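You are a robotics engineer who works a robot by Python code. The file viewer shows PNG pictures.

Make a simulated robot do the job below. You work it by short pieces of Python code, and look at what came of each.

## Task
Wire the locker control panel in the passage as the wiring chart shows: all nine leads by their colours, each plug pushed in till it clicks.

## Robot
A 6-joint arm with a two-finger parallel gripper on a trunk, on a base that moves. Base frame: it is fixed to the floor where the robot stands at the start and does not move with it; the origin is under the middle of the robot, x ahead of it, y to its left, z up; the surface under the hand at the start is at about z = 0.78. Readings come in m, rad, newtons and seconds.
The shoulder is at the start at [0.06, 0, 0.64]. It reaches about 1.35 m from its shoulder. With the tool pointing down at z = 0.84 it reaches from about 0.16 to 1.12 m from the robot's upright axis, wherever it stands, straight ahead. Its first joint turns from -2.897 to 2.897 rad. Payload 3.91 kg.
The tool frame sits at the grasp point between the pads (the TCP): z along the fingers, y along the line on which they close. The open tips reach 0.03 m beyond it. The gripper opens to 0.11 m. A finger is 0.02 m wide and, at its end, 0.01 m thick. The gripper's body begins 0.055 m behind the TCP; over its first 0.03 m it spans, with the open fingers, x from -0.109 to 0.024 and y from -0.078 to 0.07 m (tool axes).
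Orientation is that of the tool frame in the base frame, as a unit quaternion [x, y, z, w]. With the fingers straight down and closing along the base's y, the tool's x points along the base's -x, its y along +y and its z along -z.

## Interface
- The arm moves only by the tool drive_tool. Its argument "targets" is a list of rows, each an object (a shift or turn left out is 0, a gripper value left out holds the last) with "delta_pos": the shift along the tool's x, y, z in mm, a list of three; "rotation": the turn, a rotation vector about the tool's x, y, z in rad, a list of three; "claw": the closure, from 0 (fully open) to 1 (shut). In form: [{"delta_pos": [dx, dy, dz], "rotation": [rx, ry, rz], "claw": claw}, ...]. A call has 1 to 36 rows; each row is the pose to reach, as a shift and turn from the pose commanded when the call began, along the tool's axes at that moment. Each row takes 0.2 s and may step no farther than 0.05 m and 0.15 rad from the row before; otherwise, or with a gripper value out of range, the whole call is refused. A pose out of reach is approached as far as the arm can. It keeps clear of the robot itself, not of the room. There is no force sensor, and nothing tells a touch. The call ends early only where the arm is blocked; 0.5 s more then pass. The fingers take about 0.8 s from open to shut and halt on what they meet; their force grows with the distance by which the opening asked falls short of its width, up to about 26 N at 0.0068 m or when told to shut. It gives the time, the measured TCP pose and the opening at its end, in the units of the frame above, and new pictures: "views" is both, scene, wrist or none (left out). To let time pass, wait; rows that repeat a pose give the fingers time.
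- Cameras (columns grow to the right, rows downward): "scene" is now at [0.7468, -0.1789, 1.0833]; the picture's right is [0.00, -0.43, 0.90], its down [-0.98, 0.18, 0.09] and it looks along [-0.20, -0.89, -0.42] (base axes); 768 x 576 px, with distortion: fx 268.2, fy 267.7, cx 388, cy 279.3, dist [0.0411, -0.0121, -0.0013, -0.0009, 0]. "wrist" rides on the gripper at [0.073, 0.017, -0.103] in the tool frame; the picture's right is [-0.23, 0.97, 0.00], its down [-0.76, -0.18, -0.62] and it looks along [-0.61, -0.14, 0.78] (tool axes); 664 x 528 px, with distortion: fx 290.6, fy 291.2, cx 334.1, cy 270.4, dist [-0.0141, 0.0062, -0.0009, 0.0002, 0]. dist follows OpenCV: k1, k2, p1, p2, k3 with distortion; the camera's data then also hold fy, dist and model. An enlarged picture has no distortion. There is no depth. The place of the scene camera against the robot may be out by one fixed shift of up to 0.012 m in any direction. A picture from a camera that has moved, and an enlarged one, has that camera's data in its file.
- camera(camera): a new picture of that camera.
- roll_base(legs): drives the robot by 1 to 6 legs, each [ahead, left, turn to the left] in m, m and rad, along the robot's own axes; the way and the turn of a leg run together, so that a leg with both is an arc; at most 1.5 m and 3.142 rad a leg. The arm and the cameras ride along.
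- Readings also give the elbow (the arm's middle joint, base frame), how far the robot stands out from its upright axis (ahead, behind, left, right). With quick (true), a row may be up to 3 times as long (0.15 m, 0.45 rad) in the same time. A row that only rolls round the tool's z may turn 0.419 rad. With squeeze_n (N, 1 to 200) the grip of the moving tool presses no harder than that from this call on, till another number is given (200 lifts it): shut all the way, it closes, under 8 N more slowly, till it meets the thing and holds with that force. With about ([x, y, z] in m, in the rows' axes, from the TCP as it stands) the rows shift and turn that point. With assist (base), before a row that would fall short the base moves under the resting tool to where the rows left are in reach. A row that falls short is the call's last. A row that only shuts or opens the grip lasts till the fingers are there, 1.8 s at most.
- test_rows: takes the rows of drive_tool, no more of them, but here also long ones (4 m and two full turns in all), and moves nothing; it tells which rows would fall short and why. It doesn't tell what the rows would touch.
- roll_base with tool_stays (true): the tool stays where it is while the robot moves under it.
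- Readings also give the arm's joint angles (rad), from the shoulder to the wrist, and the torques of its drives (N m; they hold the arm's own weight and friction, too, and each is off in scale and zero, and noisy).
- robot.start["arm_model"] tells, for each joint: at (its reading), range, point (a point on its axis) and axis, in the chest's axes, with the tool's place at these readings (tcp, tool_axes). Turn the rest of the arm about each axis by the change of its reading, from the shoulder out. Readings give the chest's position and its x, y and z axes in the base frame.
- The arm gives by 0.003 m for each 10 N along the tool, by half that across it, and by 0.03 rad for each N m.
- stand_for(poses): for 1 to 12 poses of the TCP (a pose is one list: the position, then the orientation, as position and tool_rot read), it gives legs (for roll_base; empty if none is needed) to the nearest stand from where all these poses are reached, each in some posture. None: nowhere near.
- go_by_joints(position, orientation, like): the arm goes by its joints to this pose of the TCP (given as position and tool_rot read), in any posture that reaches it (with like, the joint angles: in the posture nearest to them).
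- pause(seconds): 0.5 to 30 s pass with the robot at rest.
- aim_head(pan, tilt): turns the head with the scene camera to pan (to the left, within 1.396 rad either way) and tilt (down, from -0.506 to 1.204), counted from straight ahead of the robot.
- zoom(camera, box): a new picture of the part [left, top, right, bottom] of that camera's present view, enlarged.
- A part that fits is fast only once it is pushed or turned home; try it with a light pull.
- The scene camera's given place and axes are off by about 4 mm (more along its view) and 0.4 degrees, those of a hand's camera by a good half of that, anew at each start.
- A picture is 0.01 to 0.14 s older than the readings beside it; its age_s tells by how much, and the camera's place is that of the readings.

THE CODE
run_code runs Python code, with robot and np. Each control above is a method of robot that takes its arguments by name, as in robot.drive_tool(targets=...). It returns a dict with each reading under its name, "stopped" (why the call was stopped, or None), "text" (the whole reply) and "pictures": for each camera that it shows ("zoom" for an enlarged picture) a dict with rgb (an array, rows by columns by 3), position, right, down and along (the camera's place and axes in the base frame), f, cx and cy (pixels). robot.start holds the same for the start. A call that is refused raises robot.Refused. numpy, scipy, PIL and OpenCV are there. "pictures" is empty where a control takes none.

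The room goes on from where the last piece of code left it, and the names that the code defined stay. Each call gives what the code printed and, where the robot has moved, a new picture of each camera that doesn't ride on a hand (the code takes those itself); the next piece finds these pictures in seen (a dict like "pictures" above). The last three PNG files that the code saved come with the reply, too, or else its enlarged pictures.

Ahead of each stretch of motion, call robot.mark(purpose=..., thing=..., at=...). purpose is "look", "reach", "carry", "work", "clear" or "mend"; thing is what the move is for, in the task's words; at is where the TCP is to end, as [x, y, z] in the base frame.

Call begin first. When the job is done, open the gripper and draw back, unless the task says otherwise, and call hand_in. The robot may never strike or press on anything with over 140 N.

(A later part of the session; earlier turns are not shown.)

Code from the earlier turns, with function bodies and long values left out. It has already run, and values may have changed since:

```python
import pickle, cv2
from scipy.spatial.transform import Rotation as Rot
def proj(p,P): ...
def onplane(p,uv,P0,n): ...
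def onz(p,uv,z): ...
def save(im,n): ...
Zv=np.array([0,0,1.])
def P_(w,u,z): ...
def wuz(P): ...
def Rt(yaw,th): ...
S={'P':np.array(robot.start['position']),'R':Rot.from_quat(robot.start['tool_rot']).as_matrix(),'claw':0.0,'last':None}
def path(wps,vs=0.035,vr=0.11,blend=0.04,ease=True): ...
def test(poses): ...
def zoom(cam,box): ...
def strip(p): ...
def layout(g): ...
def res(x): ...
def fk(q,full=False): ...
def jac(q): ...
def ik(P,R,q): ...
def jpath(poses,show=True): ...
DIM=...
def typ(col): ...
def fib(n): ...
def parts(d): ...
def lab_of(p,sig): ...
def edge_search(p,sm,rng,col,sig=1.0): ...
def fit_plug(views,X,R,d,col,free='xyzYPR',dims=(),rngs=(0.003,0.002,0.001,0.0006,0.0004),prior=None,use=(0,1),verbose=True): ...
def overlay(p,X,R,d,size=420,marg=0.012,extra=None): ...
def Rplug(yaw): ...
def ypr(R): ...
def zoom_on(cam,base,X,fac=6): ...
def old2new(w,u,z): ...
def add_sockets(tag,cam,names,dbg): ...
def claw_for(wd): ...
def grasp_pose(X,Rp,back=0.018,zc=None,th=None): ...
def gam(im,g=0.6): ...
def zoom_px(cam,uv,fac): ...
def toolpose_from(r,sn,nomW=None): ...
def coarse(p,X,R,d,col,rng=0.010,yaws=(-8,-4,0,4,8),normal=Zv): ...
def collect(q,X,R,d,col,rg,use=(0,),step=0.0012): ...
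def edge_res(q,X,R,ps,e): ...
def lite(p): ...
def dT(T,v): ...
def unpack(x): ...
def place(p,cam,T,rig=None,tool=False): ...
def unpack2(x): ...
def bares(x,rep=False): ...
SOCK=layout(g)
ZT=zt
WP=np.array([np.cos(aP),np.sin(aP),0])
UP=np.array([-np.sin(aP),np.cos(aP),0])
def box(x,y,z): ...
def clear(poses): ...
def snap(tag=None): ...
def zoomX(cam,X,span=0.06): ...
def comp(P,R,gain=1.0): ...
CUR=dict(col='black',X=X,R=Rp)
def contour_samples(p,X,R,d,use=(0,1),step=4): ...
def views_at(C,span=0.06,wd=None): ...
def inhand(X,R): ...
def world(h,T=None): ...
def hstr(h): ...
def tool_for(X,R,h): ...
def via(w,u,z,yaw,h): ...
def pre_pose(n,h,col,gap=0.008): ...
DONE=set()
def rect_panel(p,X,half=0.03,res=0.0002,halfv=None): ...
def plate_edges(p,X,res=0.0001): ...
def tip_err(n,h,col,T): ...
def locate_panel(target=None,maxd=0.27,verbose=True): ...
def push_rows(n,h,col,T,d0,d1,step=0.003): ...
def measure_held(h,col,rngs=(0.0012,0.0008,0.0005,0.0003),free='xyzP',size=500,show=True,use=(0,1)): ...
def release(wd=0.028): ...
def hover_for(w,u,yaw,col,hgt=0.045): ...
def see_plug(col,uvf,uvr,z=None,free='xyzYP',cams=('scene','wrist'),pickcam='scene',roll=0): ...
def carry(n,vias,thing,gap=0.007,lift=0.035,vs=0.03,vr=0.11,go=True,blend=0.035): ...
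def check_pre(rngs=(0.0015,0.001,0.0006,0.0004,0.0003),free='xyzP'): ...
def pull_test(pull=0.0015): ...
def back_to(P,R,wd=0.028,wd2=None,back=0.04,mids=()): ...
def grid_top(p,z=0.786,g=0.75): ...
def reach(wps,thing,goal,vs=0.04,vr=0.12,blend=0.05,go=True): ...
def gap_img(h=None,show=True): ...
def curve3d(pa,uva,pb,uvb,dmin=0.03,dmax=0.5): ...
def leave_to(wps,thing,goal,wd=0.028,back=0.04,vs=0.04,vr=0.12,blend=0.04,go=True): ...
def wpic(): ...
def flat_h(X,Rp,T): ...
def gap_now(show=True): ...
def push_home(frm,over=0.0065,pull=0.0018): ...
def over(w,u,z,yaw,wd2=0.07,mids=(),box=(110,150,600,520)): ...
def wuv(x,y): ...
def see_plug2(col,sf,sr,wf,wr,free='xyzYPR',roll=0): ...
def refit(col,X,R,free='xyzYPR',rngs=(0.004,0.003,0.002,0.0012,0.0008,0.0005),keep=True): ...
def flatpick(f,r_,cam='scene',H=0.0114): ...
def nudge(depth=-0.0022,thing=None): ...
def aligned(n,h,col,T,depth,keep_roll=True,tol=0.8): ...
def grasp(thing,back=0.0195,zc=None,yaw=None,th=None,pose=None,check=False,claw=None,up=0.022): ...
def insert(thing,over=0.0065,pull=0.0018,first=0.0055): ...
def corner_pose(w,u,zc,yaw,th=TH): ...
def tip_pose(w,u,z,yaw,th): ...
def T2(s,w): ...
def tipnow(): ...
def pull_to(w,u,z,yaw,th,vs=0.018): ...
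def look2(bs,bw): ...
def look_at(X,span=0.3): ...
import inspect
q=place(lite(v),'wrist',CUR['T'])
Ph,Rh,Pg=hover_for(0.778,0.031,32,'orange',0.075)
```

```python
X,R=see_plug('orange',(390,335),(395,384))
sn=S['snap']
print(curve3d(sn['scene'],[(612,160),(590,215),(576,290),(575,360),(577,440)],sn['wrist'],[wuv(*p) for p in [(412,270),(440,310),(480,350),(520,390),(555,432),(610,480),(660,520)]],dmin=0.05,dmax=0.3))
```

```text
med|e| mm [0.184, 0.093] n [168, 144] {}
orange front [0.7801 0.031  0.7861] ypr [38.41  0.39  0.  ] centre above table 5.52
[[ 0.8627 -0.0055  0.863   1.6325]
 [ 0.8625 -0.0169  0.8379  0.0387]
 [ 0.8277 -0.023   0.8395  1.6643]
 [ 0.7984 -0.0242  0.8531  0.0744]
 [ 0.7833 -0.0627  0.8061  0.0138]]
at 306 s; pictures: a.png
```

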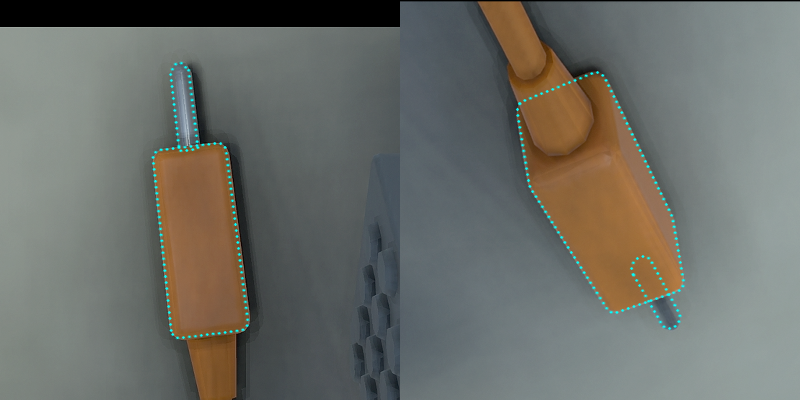

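```python
h=grasp('orange lead plug',yaw=36,check=True); wpic()
carry('E',[(0.79,0.022,0.91,22),(0.825,0.003,0.965,5)],'orange lead plug to DOOR E',lift=0.05,vr=0.10,go=False)
```

```text
clear mm: {'fingers': {'table': 0}, 'cam': {'table': 29}}
t 307.6 wuz [0.7513 0.0096 0.809 ] err mm [-1.7  0.3  0. ] rot err [-0.0008  0.001  -0.0013] width 0.0112 q [0.592, 0.099, 0.0, 2.077, 1.096, 0.635, -1.616]
expected in hand mm [-7.01  0.   41.73]  ypr [-0.   0.3 -0. ] width 0.0112 W 0.0114
  med|e| mm [0.097, 0.171] n [91, 38] {}
in hand mm [-7.06  0.11 41.65]  ypr [-0.   -0.55 -0.  ]
rows 11 end q [ 0.45  0.09  1.74  0.06  0.5  -0.08] margin [2.27 1.46 0.51 1.8  1.35 1.42] max step [0.02 0.03 0.05 0.16 0.04 0.22] min|q6| 0.5
clear mm: {'fingers': {'panel': 26}, 'head': {'panel': 21}}
every row is in reach
at 308 s; pictures: scene, a.png, w.png
```

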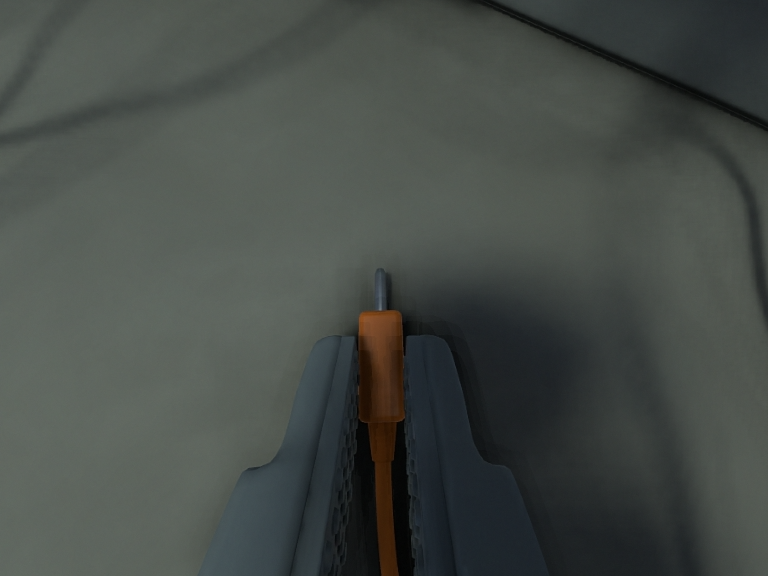

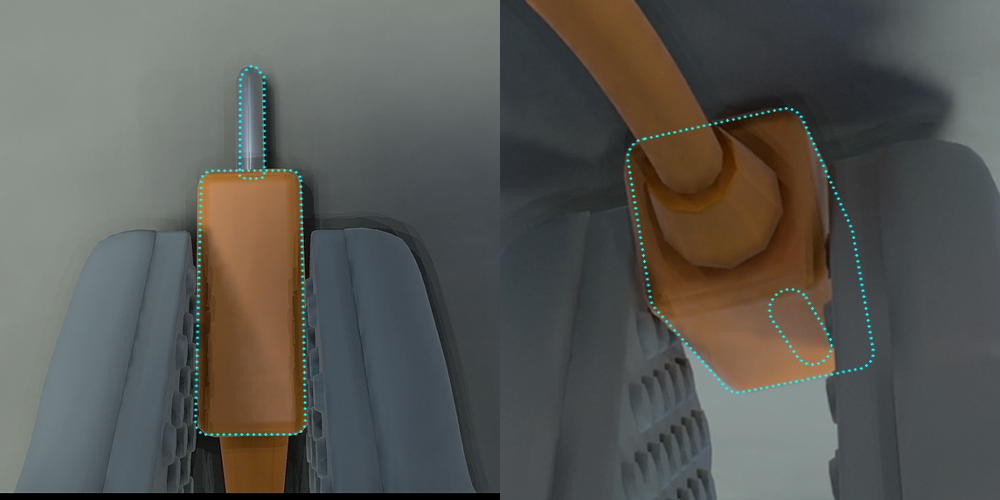

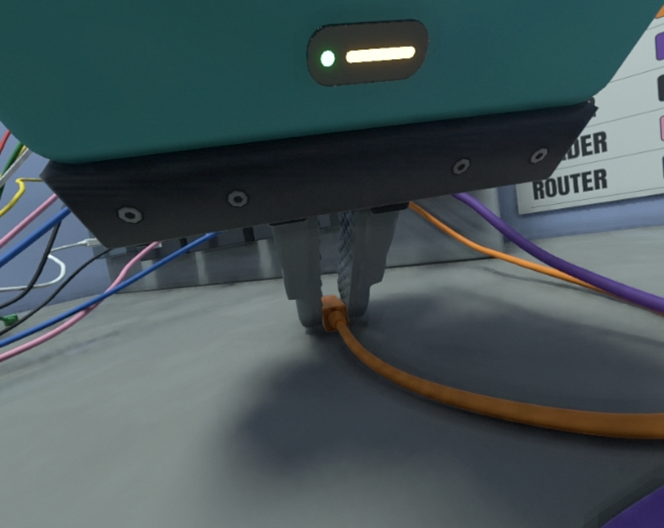

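```python
carry('E',[(0.785,0.022,0.915,22),(0.825,0.003,0.967,5)],'orange lead plug to DOOR E',lift=0.05,vr=0.10); wpic()
```

```text
rows 11 end q [ 0.45  0.09  1.74  0.06  0.5  -0.08] margin [2.27 1.46 0.51 1.8  1.35 1.42] max step [0.02 0.03 0.05 0.16 0.04 0.22] min|q6| 0.5
clear mm: {'fingers': {'panel': 26}, 'head': {'panel': 21}}
every row is in reach
t 310.3 wuz [ 0.8406 -0.0003  0.9912] err mm [-2.2  1.3  1.3] rot err [0.0057 0.0008 0.0004] width 0.0112 q [0.456, 0.08, 0.0, 1.744, 0.072, 0.506, -0.087]
  med|e| mm [0.13, 0.083] n [91, 38] {}
in hand mm [-7.06  0.06 41.73]  ypr [-0.   -0.91  0.  ]
   scene E off [-0.45 -1.56] size 21.69 19.54 q 1.0 NO
  pose corr mm [0. 0. 0.] mrad [0. 0. 0.] n 0 max res None
  tip to socket mm (in, left, up) [-7.09  0.54 -0.84] ypr [-0.03 -0.28  0.36]
at 310 s; pictures: scene, a.png, w.png
```

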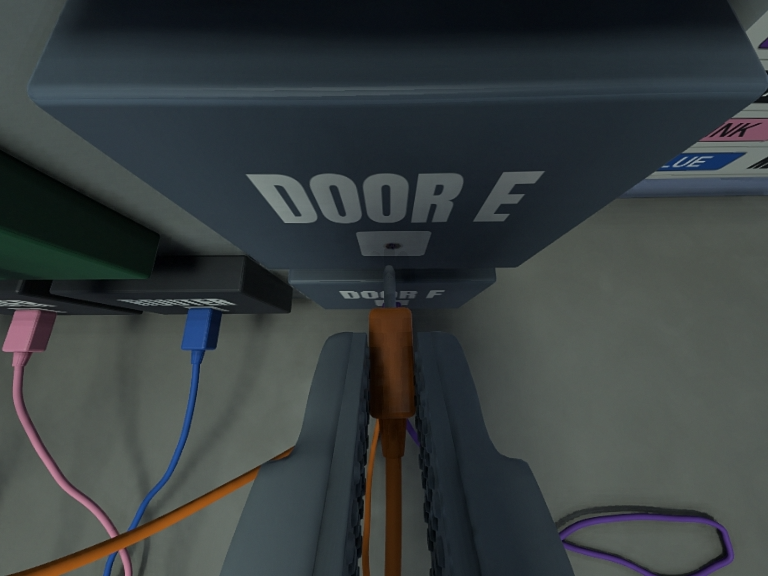

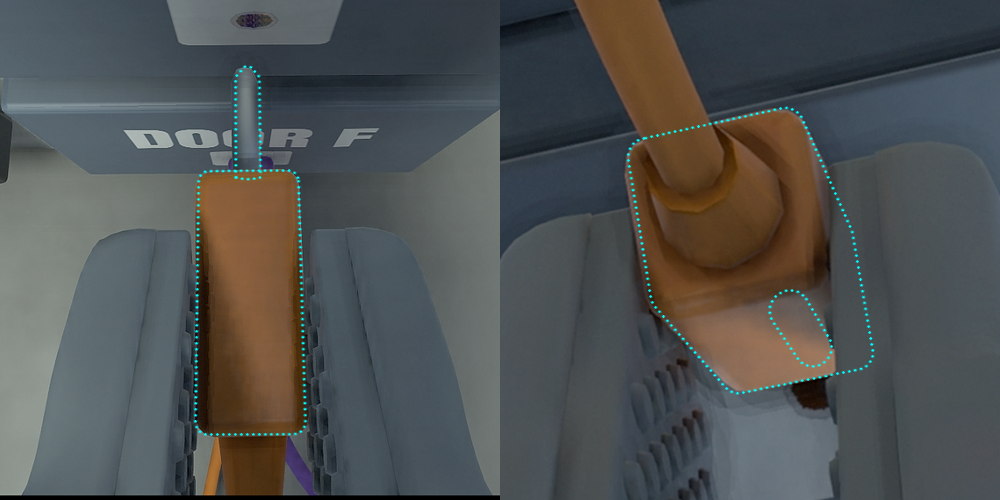

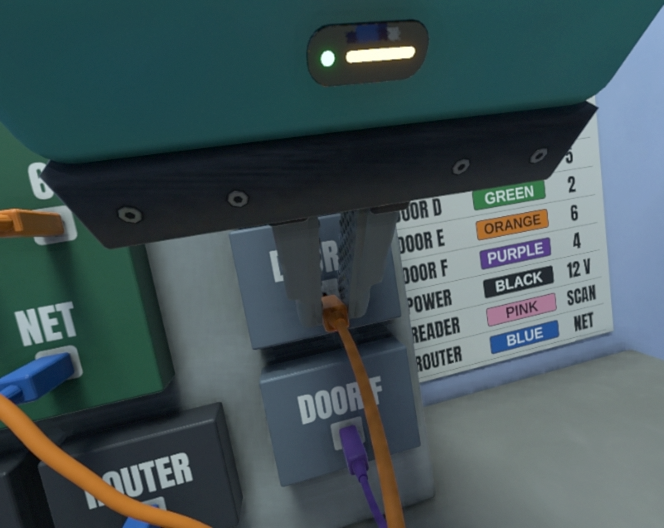

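```python
def local_T(n):
    "pose corrected by the target's plate alone (its size gives the range)"
    z=zoomX('scene',SOCK[n],0.045); Xc,wd,ht,ql,im=plate_edges(z,SOCK[n]); c=z['position']
    Xt=c+(Xc-c)*0.02127/wd; corr=SOCK[n]-Xt; print('  local corr mm',np.round(wuz(corr)*1000,2),'size',round(wd*1000,2),round(ht*1000,2),'q',round(ql,2))
    return (S['T'][0]+corr,S['T'][1])
CUR['T']=local_T('E'); tip_err('E',CUR['h'],'orange',CUR['T'])
def wrist_check(n,T):
    v=zoomX('wrist',SOCK[n],0.04); q=place(lite(v),'wrist',T); im=gam(v['rgb'],0.5).copy()
    for a in np.linspace(-1,1,21):
        for X in(SOCK[n]+UP*0.0106*a+Zv*0.0096,SOCK[n]+UP*0.0106*a-Zv*0.0096,SOCK[n]+UP*0.0106+Zv*0.0096*a,SOCK[n]-UP*0.0106+Zv*0.0096*a,SOCK[n]+0.0022*(UP*np.cos(a*np.pi)+Zv*np.sin(a*np.pi))):
            p=proj(q,X); cv2.circle(im,(int(round(p[0])),int(round(p[1]))),1,(0,255,0),-1)
    save(im,'b.png')
wrist_check('E',CUR['T'])
```

```text
local corr mm [0.65 0.43 0.04] size 21.69 19.54 q 1.0
  tip to socket mm (in, left, up) [-6.43  0.98 -0.8 ] ypr [-0.03 -0.28  0.36]
at 310 s; pictures: b.png
```

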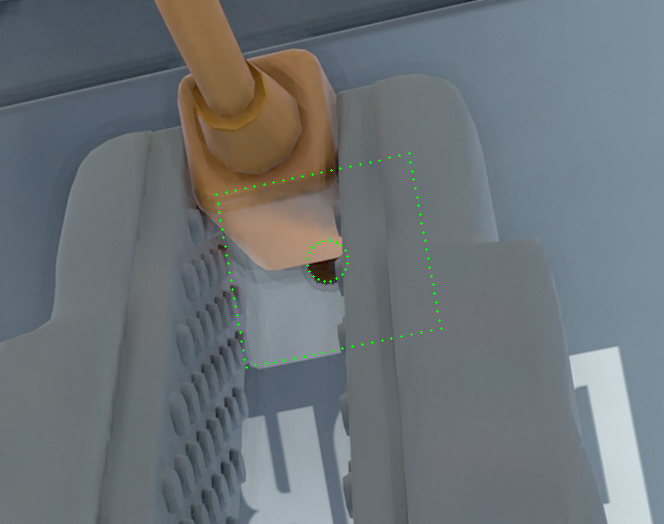

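```python
CUR['corr']=CUR['T'][0]-S['T'][0]
def gap_now(show=True):
    n,col=CUR['n'],CUR['col']; snap(); h,vs=measure_held(CUR['h'],col,rngs=(0.0008,0.0005,0.0003),use=(0,),show=False)
    T=locate_panel(None,verbose=False)
    if not S['obs']: T=(S['T'][0]+CUR['corr'],S['T'][1])
    e=tip_err(n,h,col,T); g_=DIM[typ(col)]['pl']*1000-e[0]
    print('  GAP mm',round(g_,2),'torques',S['last']['joint torques']); CUR['hl'],CUR['Tl']=h,T
    if abs(ypr(world(h)[1])[2])<6: gap_img(h,show)
    return g_
print(insert('orange plug into DOOR E')); wpic()
```

```text
t 311.4 wuz [ 0.8516 -0.0023  0.9922] err mm [-3.2  0.2  1.5] rot err [ 0.0046  0.0006 -0.0022] width 0.0112 q [0.457, 0.098, 0.0, 1.721, 0.073, 0.511, -0.091]
  depth by reading mm 2.65
  med|e| mm [0.054, 0.059] n [46, 39] {}
in hand mm [-7.07  0.03 41.67]  ypr [-0.   -1.03 -0.  ]
  pose corr mm [0.39 0.68 0.07] mrad [ 0.1 -0.1  0.2] n 1 max res 0.2
  tip to socket mm (in, left, up) [ 3.84 -0.3   0.53] ypr [-0.04 -0.43  0.31]
  GAP mm 10.16 torques [-0.21, -28.98, -0.3, -21.21, 0.23, -1.37, -0.26]
  face ahead of the plug body, mm (left, right): [[0.9, -1.6], [2.0, -0.25, -2.65]]
t 312.5 wuz [ 0.8616 -0.001   0.9922] err mm [-7.9  1.5  1.5] rot err [0.0073 0.0148 0.0003] width 0.0111 q [0.456, 0.119, 0.0, 1.691, 0.072, 0.532, -0.087]
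  med|e| mm [0.079, 0.044] n [46, 39] {}
in hand mm [-7.01 -0.05 41.63]  ypr [-0. -1.  0.]
  pose corr mm [0. 0. 0.] mrad [0. 0. 0.] n 0 max res None
  tip to socket mm (in, left, up) [13.48 -0.03  0.49] ypr [0.02 0.41 0.41]
  GAP mm 0.52 torques [-0.45, -27.73, 0.39, -26.47, 0.19, -4.5, -0.18]
  face ahead of the plug body, mm (left, right): [[0.2], [0.2]]
t 313.3 wuz [ 0.861  -0.0017  0.9913] err mm [-0.   0.8  0.6] rot err [ 0.0075 -0.0026  0.0033] width 0.0111 q [0.457, 0.112, 0.0, 1.705, 0.079, 0.508, -0.094]
  med|e| mm [0.08, 0.062] n [46, 39] {}
in hand mm [-7.03 -0.04 41.64]  ypr [-0.   -1.02  0.  ]
  pose corr mm [0. 0. 0.] mrad [0. 0. 0.] n 0 max res None
  tip to socket mm (in, left, up) [13.85 -0.41  0.36] ypr [ 0.11 -0.61  0.43]
  GAP mm 0.15 torques [1.5, -31.27, 0.36, -18.23, 0.05, -0.42, -0.23]
  face ahead of the plug body, mm (left, right): [[0.2], [0.25]]
DONE E
True
at 313 s; pictures: scene, g.png, w.png
```

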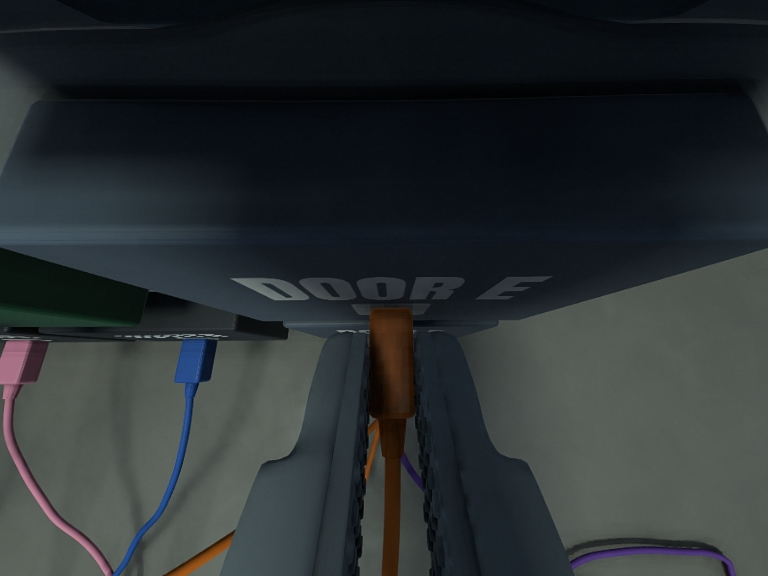

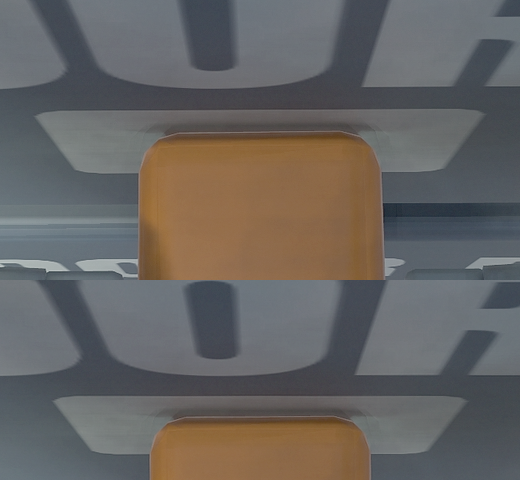

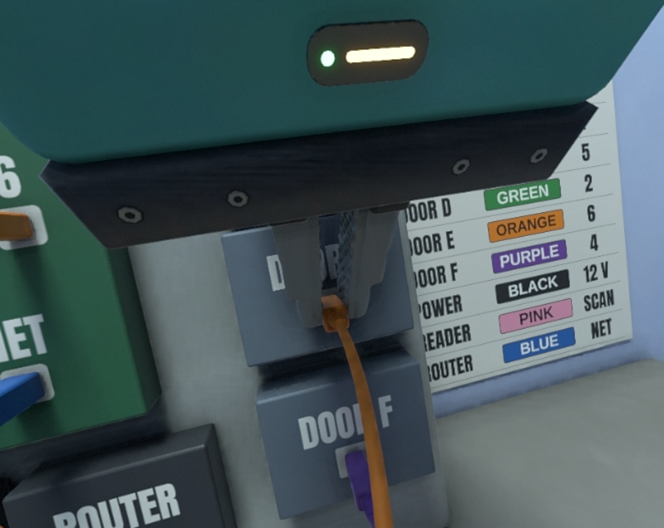

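```python
Ph,Rh,Pg=hover_for(0.606,-0.034,118,'purple',0.11)
r=leave_to([(P_(0.72,-0.02,1.035),Rt(25,47)),(P_(0.635,-0.05,0.985),Rt(75,47)),(Ph,Rh)],'purple lead plug',Pg,wd=0.03,vs=0.04); wpic()
```

```text
rows 20 end q [ 0.75  0.18  1.77  0.54  1.82 -2.43] margin [2.07 1.38 0.7  2.01 0.18 0.58] max step [0.04 0.05 0.04 0.18 0.1  0.25] min|q6| 0.53
clear mm: {}
every row is in reach
t 318.3 wuz [ 0.6212 -0.0644  0.921 ] err mm [-0.8 -0.3  1.6] rot err [ 0.0059 -0.0005 -0.0002] width 0.0299 q [0.75, 0.164, 0.0, 1.775, 0.543, 1.827, -2.433]
at 318 s; pictures: scene, w.png
```

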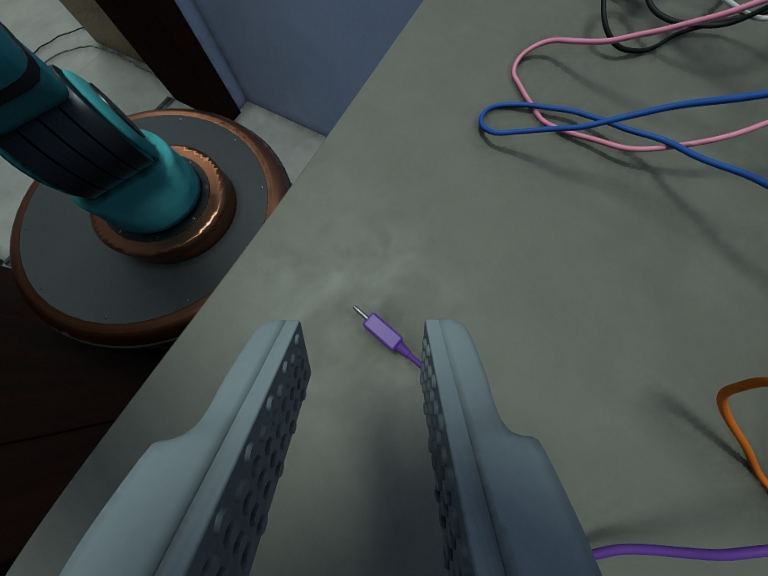

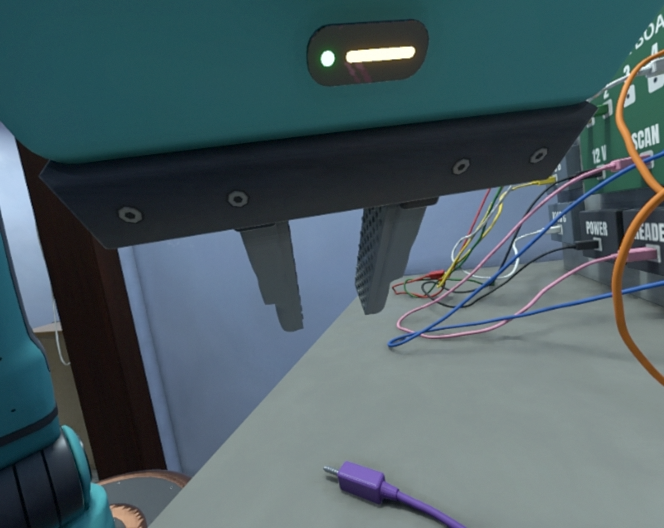

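```python
X,R=see_plug('purple',(368,318),(396,342))
C=X-R[:,0]*0.0137
for psi in(160,150,140,135,130):
    Pg,Rg=grasp_pose(C+Rplug(psi)[:,0]*0.0137,Rplug(psi),back=0.0185,zc=ZT+0.0012)
    pp=path([(Pg+[0,0,0.03],Rg),(Pg,Rg)]); print(psi); jpath(pp); clear(pp); print(test(pp))
sn=S['snap']
print(curve3d(sn['scene'],[(760,382),(725,395),(735,430),(760,475)],sn['wrist'],[wuv(*p) for p in [(660,195),(635,220),(620,270),(620,320),(640,360),(662,383)]],dmin=0.05,dmax=0.4))
print([wuz(onz(sn['scene'],p,ZT+0.002))[:2] for p in [(420,365),(600,553),(700,552),(765,550)]])
```

```text
med|e| mm [0.087, 0.047] n [161, 171] {}
purple front [ 0.5922 -0.0267  0.7864] ypr [166.96   0.14  -0.  ] centre above table 5.74
160
rows 9 end q [ 0.57  0.31  1.8   0.15  1.84 -2.97] margin [2.13 1.65 0.77 2.35 0.11 0.03] max step [0.03 0.02 0.01 0.06 0.02 0.08] min|q6| 1.84
clear mm: {'fingers': {'table': 1}, 'cam': {'table': 29}}
would fall short: row 4, 5, 6, 7, 8, 9 (row 4: the arm would meet the robot's body; short by 0.01 m and 0.087 rad; no clear posture reaches the last pose from here; it does with the base 0.0 m ahead and -0.2 to the left; it does with the tool turned by [-0.035, -0.227, -0.14] rad about the base axes; with assist the robot looks for a place from which the rows are in reach)
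150
rows 8 end q [ 0.61  0.3   1.81  0.24  1.81 -2.85] margin [2.13 1.65 0.75 2.35 0.14 0.15] max step [0.02 0.02 0.01 0.05 0.02 0.07] min|q6| 1.81
clear mm: {'fingers': {'table': 1}, 'cam': {'table': 29}}
would fall short: row 5, 6, 7, 8 (row 5: the arm would meet the robot's body; short by 0.018 m and 0.122 rad; no clear posture reaches the last pose from here; it does with the base -0.071 m ahead and -0.071 to the left; it does with the tool turned by [0.105, -0.14, -0.192] rad about the base axes; with assist the robot looks for a place from which the rows are in reach)
140
rows 6 end q [ 0.65  0.29  1.84  0.34  1.77 -2.74] margin [2.13 1.65 0.73 2.35 0.18 0.26] max step [0.03 0.02 0.02 0.05 0.02 0.08] min|q6| 1.77
clear mm: {'fingers': {'table': 1}, 'cam': {'table': 29}}
every row is in reach
135
rows 5 end q [ 0.67  0.27  1.85  0.39  1.75 -2.69] margin [2.13 1.66 0.71 2.35 0.19 0.32] max step [0.03 0.03 0.02 0.05 0.03 0.09] min|q6| 1.75
clear mm: {'fingers': {'table': 1}, 'cam': {'table': 29}}
every row is in reach
130
rows 5 end q [ 0.69  0.26  1.87  0.43  1.72 -2.63] margin [2.13 1.65 0.69 2.34 0.19 0.37] max step [0.02 0.02 0.03 0.04 0.03 0.07] min|q6| 1.72
clear mm: {'fingers': {'table': 1}, 'cam': {'table': 29}}
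every row is in reach
[[ 0.7641  0.0228  0.8482  0.2262]
 [ 0.7719  0.0188  0.8287  0.061 ]
 [ 0.7542 -0.0028  0.851   0.1619]
 [ 0.7422 -0.0196  0.8708  0.1576]]
[array([ 0.6384, -0.0375]), array([ 0.7711, -0.0804]), array([ 0.8216, -0.054 ]), array([ 0.8571, -0.0365])]
at 318 s; pictures: scene, a.png
```

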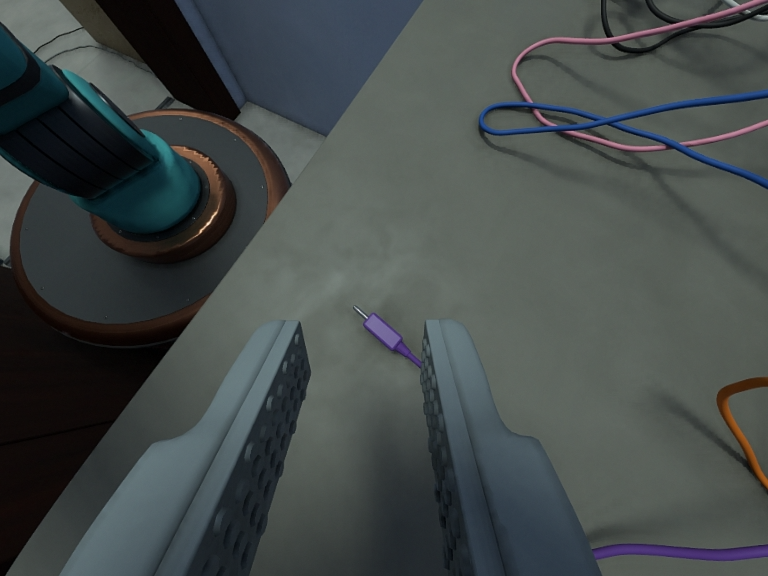

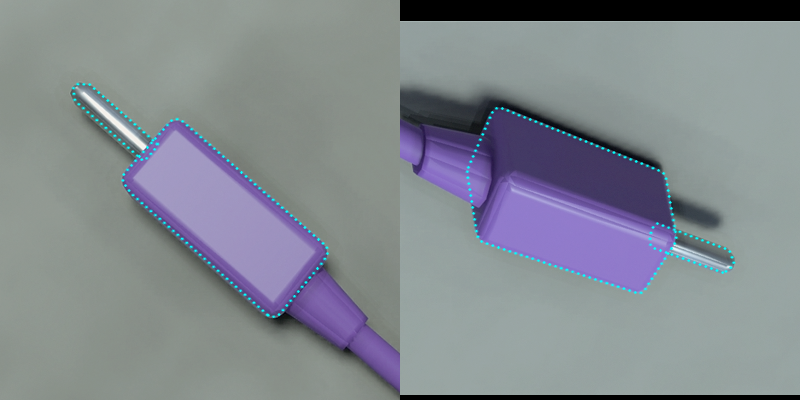

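```python
psi=138
Pg,Rg=grasp_pose(C+Rplug(psi)[:,0]*0.0137,Rplug(psi),back=0.0175,zc=ZT+0.0012)
Pc,Rc=comp(Pg,Rg); pp=path([(Pc+[0,0,0.022],Rc,claw_for(0.035)),(Pc,Rc)],vs=0.02,vr=0.12,blend=0.008); t=test(pp); print(t)
if t.startswith('every'):
    h=grasp('purple lead plug',yaw=psi,back=0.0175,claw=claw_for(0.035),check=True); wpic()
```

```text
every row is in reach
clear mm: {'fingers': {'table': 0}, 'cam': {'table': 28}}
t 320.6 wuz [ 0.6203 -0.0428  0.8089] err mm [-0.8 -0.2  0.5] rot err [ 0.0094 -0.0007  0.0058] width 0.0109 q [0.656, 0.272, 0.0, 1.85, 0.36, 1.765, -2.726]
expected in hand mm [-6.06  0.   39.95]  ypr [-0.    0.27 -0.  ] width 0.0109 W 0.0114
  med|e| mm [0.118, 0.051] n [101, 27] {}
in hand mm [-9.85 -0.09 43.42]  ypr [ 0.   -0.32 -0.  ]
at 321 s; pictures: scene, a.png, w.png
```

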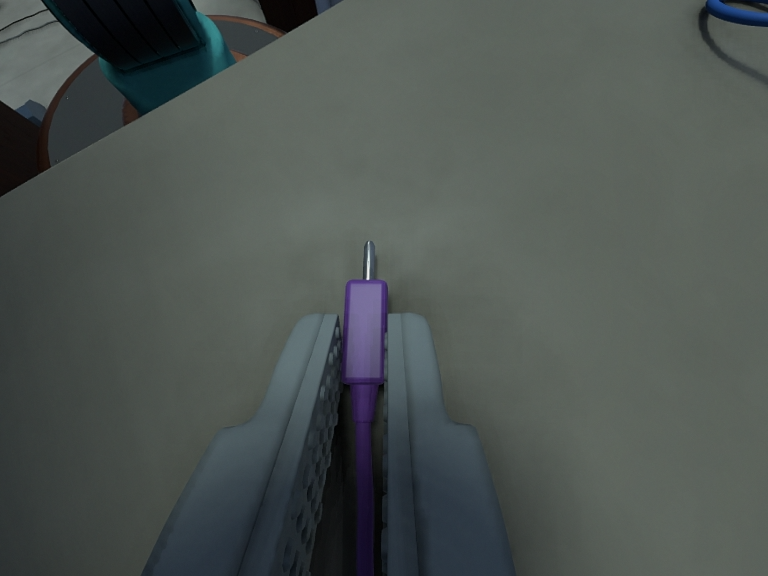

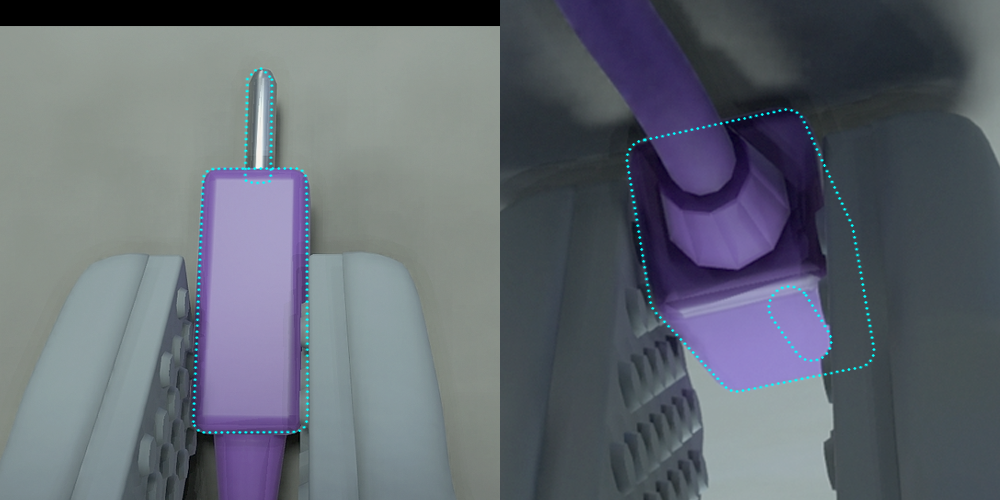

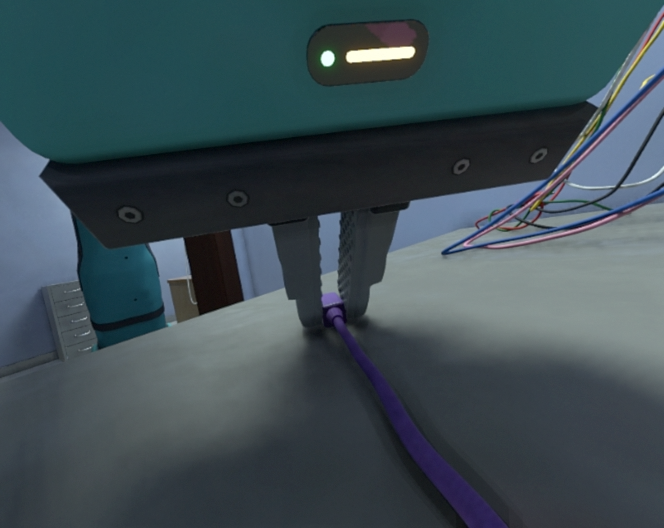

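```python
h2,vs=measure_held(CUR['h'],'purple',rngs=(0.001,0.0008,0.0005,0.0003),free='xyzYP',show=False); CUR['h']=h2
carry('4',[(0.60,0.02,0.89,108),(0.66,0.12,1.0,58),(0.775,0.205,1.06,14)],'purple lead plug to socket 4',lift=0.03,vr=0.10,vs=0.033); wpic()
```

```text
med|e| mm [0.081, 0.064] n [99, 29] {}
in hand mm [-9.84 -0.12 43.41]  ypr [-0.59 -0.14  0.  ]
rows 28 end q [ 0.11  0.12  1.58 -0.34  0.67  0.47] margin [2.16 1.33 0.65 2.01 0.21 0.3 ] max step [0.05 0.06 0.05 0.17 0.09 0.23] min|q6| 0.64
clear mm: {'fingers': {'panel': 30}, 'head': {'panel': 25}}
every row is in reach
t 326.8 wuz [0.8359 0.2226 1.0603] err mm [-3.2  0.3  2.5] rot err [ 0.0083 -0.0046  0.0061] width 0.0108 q [0.115, 0.105, 0.0, 1.59, -0.325, 0.667, 0.459]
  med|e| mm [0.094, 0.058] n [102, 30] {}
in hand mm [-9.64 -0.25 43.55]  ypr [-0.59 -0.78  0.  ]
   scene 3 off [-0.62 -0.57] size 21.21 19.29 q 1.0 ok
   scene 4 off [-0.95 -0.64] size 21.48 19.29 q 1.0 ok
   wrist D off [-1.36  0.1 ] size 21.3 19.22 q 1.0 ok
   wrist 3 off [-0.8   0.04] size 21.16 19.28 q 1.0 ok
  pose corr mm [ 0.35  0.93 -0.09] mrad [ 0.1 -0.  -0.1] n 4 max res 0.7
  tip to socket mm (in, left, up) [-7.79  0.74 -0.4 ] ypr [ 0.3  -0.76  0.48]
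at 327 s; pictures: scene, a.png, w.png
```

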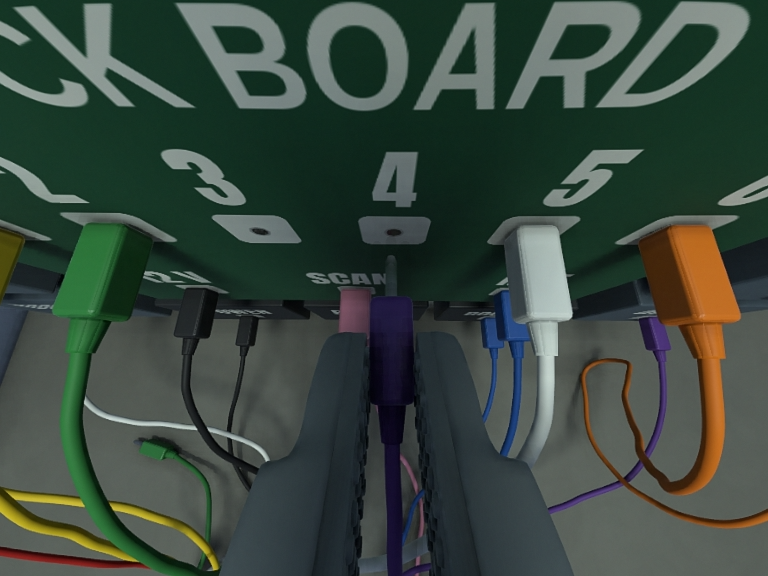

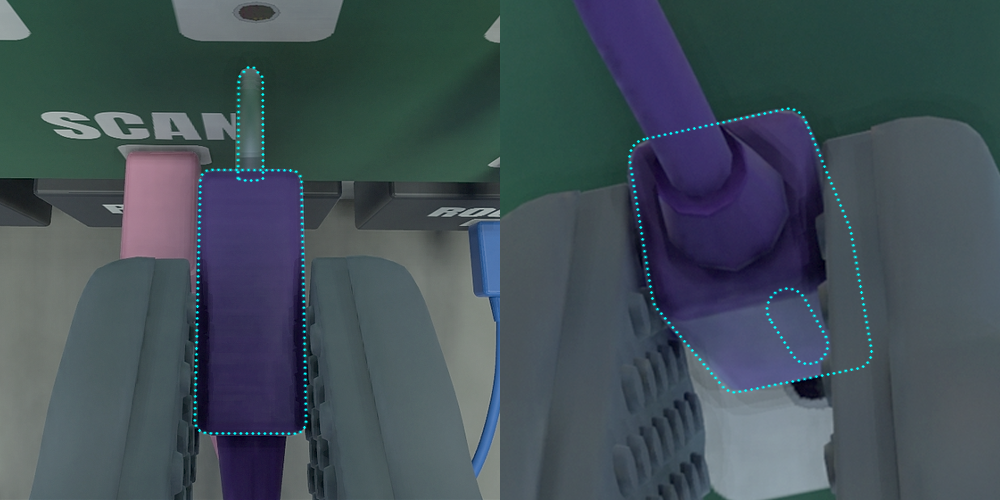

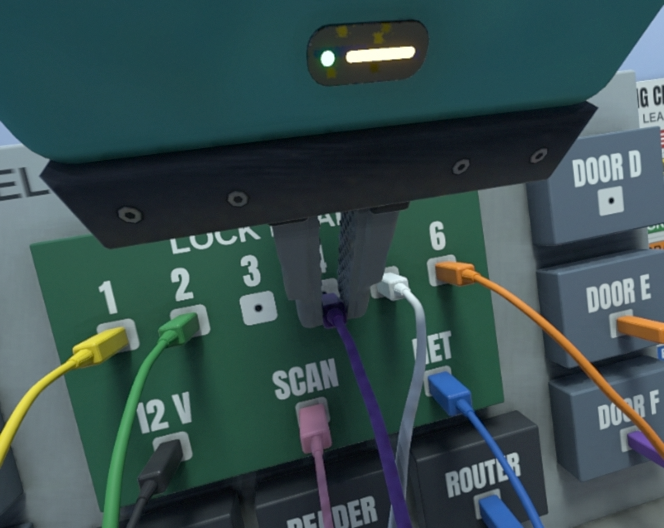

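```python
CUR['corr']=CUR['T'][0]-S['T'][0]
print(insert('purple plug into socket 4')); wpic()
```

```text
t 328.2 wuz [0.849  0.222  1.0611] err mm [-3.4  0.4  2.9] rot err [0.0061 0.0006 0.0031] width 0.0108 q [0.12, 0.127, 0.0, 1.562, -0.321, 0.677, 0.452]
  depth by reading mm 3.71
t 329.3 wuz [0.8579 0.2214 1.0612] err mm [-9.2 -0.1  3. ] rot err [0.0064 0.0117 0.002 ] width 0.0108 q [0.126, 0.148, 0.0, 1.534, -0.304, 0.695, 0.435]
  med|e| mm [0.112, 0.042] n [56, 30] {}
in hand mm [-9.62 -0.18 43.48]  ypr [-0.59 -0.79  0.  ]
  pose corr mm [0.08 0.81 0.07] mrad [-0.1 -0.1 -0.5] n 3 max res 0.7
  tip to socket mm (in, left, up) [13.65  0.03  0.49] ypr [0.06 0.12 0.38]
  GAP mm 0.35 torques [2.32, -27.95, -0.12, -26.01, -0.87, -4.21, -0.37]
  face ahead of the plug body, mm (left, right): [[0.15], [0.15]]
t 330.1 wuz [0.8584 0.2206 1.0605] err mm [-0.2 -1.   2.3] rot err [ 0.0074 -0.0056  0.0032] width 0.0108 q [0.126, 0.138, 0.0, 1.548, -0.316, 0.672, 0.445]
  med|e| mm [0.099, 0.049] n [59, 30] {}
in hand mm [-9.59 -0.2  43.44]  ypr [-0.59 -0.72  0.  ]
  pose corr mm [ 0.16  1.12 -0.15] mrad [0.3 0.1 0.2] n 3 max res 0.8
  tip to socket mm (in, left, up) [13.63  0.02  0.55] ypr [ 0.2  -0.78  0.44]
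  GAP mm 0.37 torques [-0.16, -35.38, 1.61, -20.06, -0.26, -0.03, -0.21]
  face ahead of the plug body, mm (left, right): [[0.2], [0.2]]
DONE 4
True
at 330 s; pictures: scene, g.png, w.png
```

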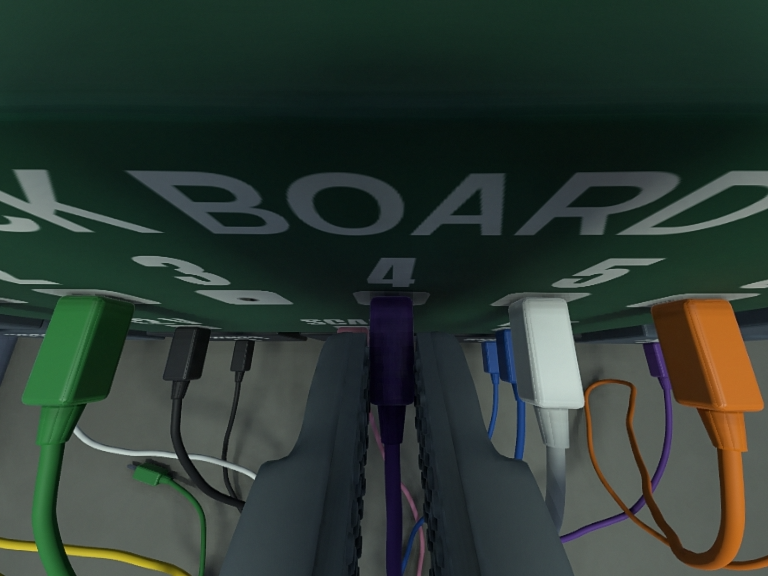

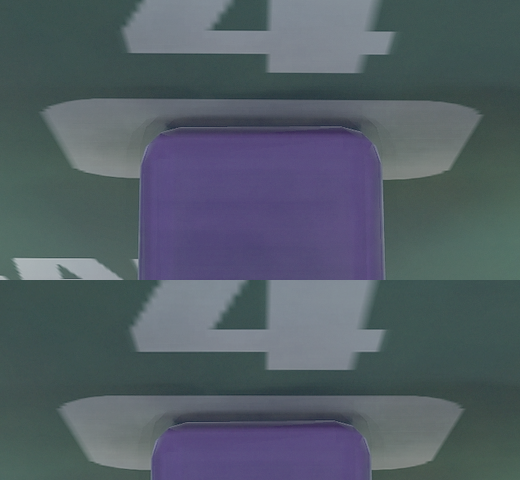

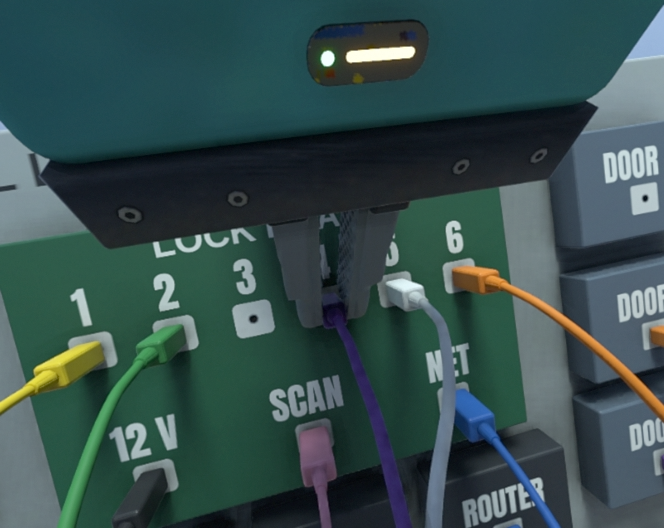

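```python
r=leave_to([(P_(0.73,0.26,1.10),Rt(-3,47)),(P_(0.62,0.38,1.04),Rt(-12,47)),(P_(0.615,0.41,0.945),Rt(-15,47))],'red lead plug',P_(0.665,0.40,0.82),wd=0.026,vs=0.04); wpic()
```

```text
rows 12 end q [-0.38  0.03  1.89 -0.89  0.96  1.5 ] margin [2.48 1.42 0.67 1.97 1.02 1.51] max step [0.07 0.05 0.04 0.08 0.05 0.13] min|q6| 0.7
clear mm: {}
every row is in reach
t 334.5 wuz [0.6136 0.409  0.9489] err mm [-1.4 -1.   3.9] rot err [-0.0007  0.0028  0.0023] width 0.0261 q [-0.384, 0.021, 0.0, 1.895, -0.887, 0.967, 1.491]
at 334 s; pictures: scene, w.png
```

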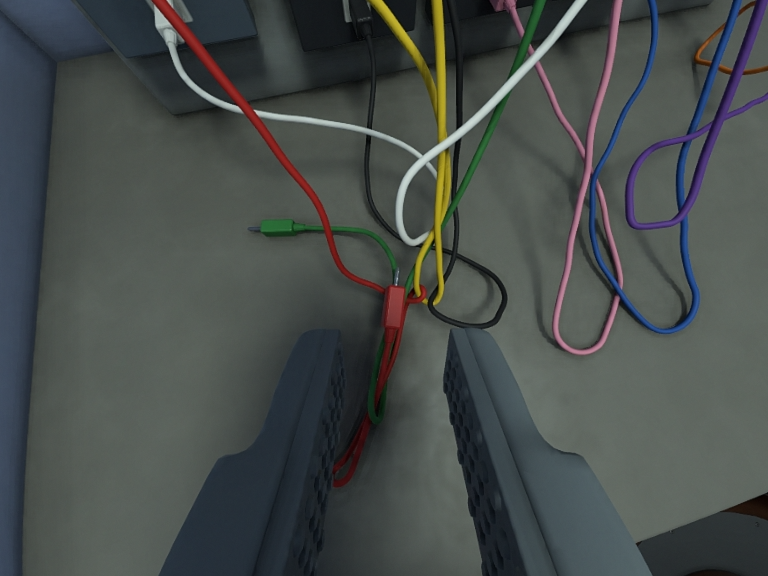

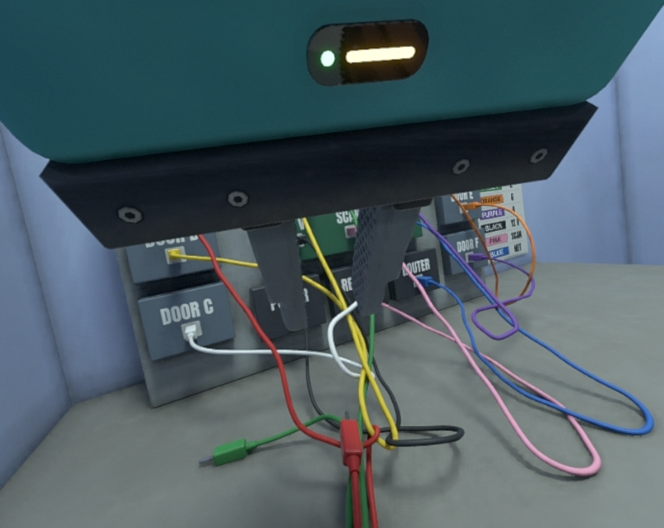

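```python
snap('r3'); sn=S['snap']
a=zoom('scene',[300,190,540,370]); b=zoom('scene',[270,320,510,500]); c=zoom('wrist',[663-470,527-527,663-260,527-360])
save(gam(a['rgb'],0.55),'a.png'); save(gam(b['rgb'],0.55),'b.png'); save(gam(c['rgb'],0.55)[::-1,::-1],'c.png')
```

```text
at 334 s; pictures: a.png, b.png, c.png
```

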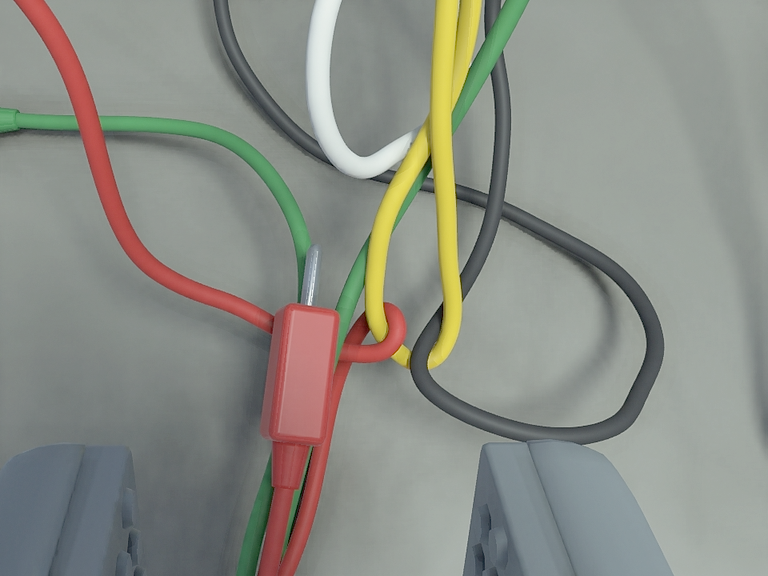

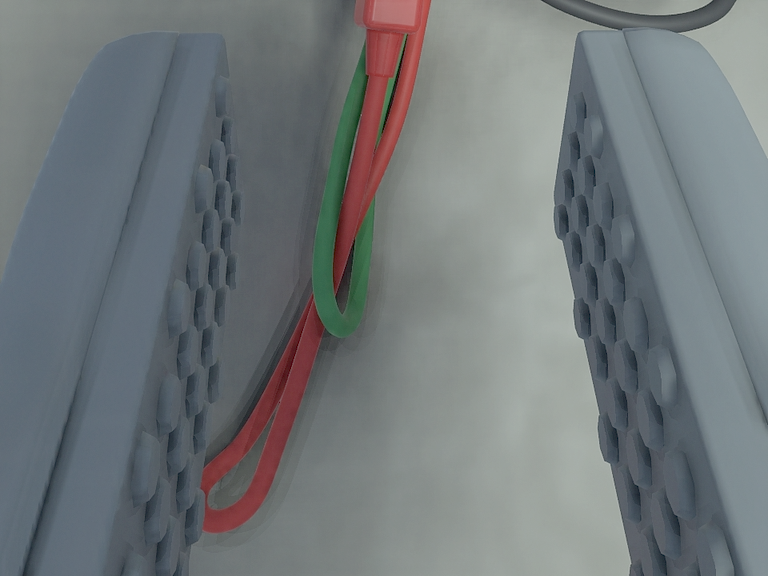

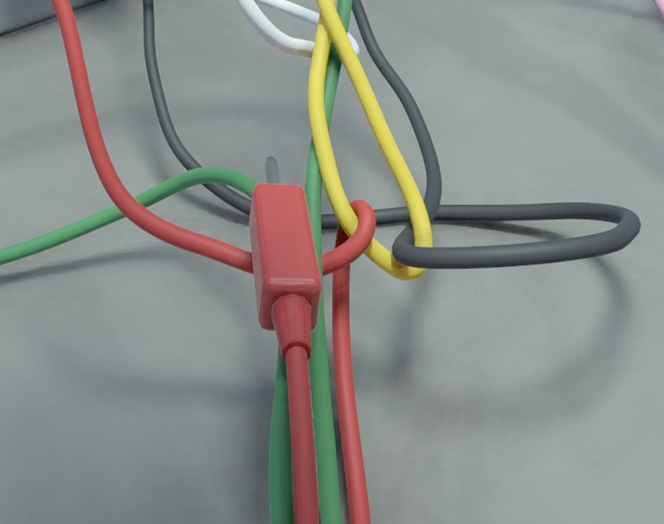

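```python
X,R=see_plug2('red',(395.5,290),(393.5,326),wuv(349,425),wuv(351,456))
def za(x,y): return (300+x*240/768,190+y*180/576)
def zc_(x,y): return (260+x*210/664,360+y*167/524)
for nm,s,w in[('red wrap top',za(392,310),zc_(362,207)),('red left of plug',za(268,322),zc_(248,262)),('red right of plug',za(348,353),zc_(325,262)),('yellow bottom',za(415,362),zc_(408,272)),('black apex',za(655,345),zc_(632,222)),('green plug',(278,227),(230,452))]:
    print(nm,T2(s,w))
```

```text
picks [0.6746 0.3889 0.8304] [0.6531 0.3978 0.8266] 0.023574921848103992 [array([0.8, 0.1]), array([ 0.7, -0.1])] [array([-1.6, -0.1]), array([-1.6,  0.4])]
red front [0.6775 0.3886 0.8285] ypr [-22.13  -6.28  16.88] centre above table 46.37 score 0.128
red wrap top (array([0.674 , 0.3694, 0.8213]), [array([0.4, 0. ]), array([ 0.4, -0.1])])
red left of plug (array([0.6798, 0.3964, 0.8167]), [array([-0.1, -0. ]), array([-0.2,  0. ])])
red right of plug (array([0.6685, 0.382 , 0.8175]), [array([-1.2, -0.1]), array([-1.2,  0.3])])
yellow bottom (array([0.6634, 0.366 , 0.8105]), [array([0.3, 0. ]), array([ 0.3, -0.1])])
black apex (array([0.6539, 0.309 , 0.8025]), [array([-0.4, -0. ]), array([-0.3,  0.2])])
green plug (array([0.7684, 0.4698, 0.7851]), [array([0.7, 0.1]), array([0.7, 0.1])])
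at 334 s; pictures: a.png
```

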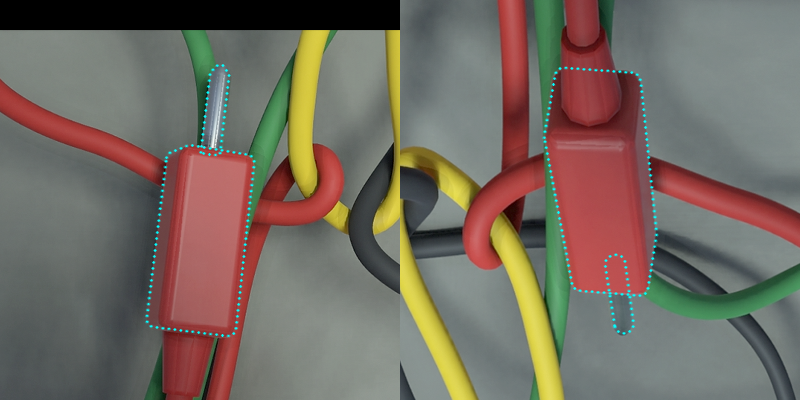

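```python
yaw,pit,rol=ypr(R)
ax=R[:,0]; Rg=Rot.from_rotvec(ax*np.radians(9)).as_matrix()@Rt(yaw,47-pit)
dn=-(Rot.from_rotvec(ax*np.radians(9-rol)).as_matrix()@R[:,2])
corner=X-ax*0.0195+dn*0.0062
Pg=corner-Rg@np.array([0.01,0,0.03]); print(wuz(Pg),hstr(inhand(X,R)) if False else '')
Pc,Rc=comp(Pg,Rg); pp=path([(Pc+[0,0,0.022],Rc,claw_for(0.025)),(Pc,Rc)],vs=0.02,vr=0.12,blend=0.008); jpath(pp); print(test(pp))
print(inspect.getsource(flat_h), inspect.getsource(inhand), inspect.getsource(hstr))
```

```text
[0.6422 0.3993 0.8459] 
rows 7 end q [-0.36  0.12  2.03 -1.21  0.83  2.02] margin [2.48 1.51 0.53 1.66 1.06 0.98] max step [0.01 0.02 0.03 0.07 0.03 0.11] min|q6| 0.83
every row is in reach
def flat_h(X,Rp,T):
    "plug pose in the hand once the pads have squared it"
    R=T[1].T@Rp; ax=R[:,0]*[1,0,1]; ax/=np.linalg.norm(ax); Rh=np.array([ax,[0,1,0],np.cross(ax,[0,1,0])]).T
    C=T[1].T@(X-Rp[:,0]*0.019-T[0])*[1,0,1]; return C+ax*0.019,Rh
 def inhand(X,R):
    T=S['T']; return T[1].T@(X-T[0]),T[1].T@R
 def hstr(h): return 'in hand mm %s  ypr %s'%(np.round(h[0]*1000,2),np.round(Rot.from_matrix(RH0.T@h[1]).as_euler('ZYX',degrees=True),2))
at 334 s; pictures: scene
```

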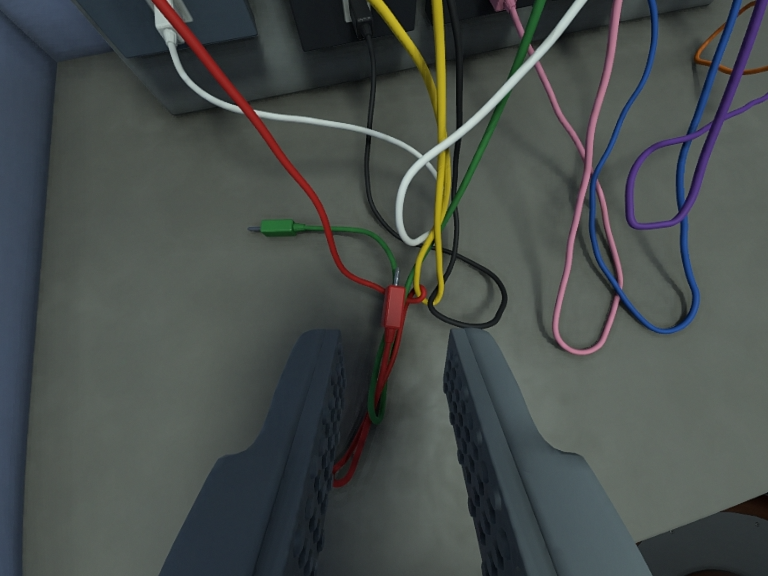

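```python
h=grasp('red lead plug',pose=(Pg,Rg),claw=claw_for(0.025),check=True); wpic()
```

```text
clear mm: {}
t 336.7 wuz [0.641  0.3999 0.8471] err mm [-2.6 -0.2  4.1] rot err [0.0001 0.0043 0.0027] width 0.0109 q [-0.361, 0.103, 0.0, 2.037, -1.201, 0.836, 2.011]
expected in hand mm [-7.63 -0.   40.45]  ypr [-0.   -0.07 -0.  ] width 0.0109 W 0.0114
  med|e| mm [0.129, 0.072] n [97, 34] {}
in hand mm [-8.85 -0.33 40.41]  ypr [ 0.   -4.84 -0.  ]
at 337 s; pictures: scene, a.png, w.png
```

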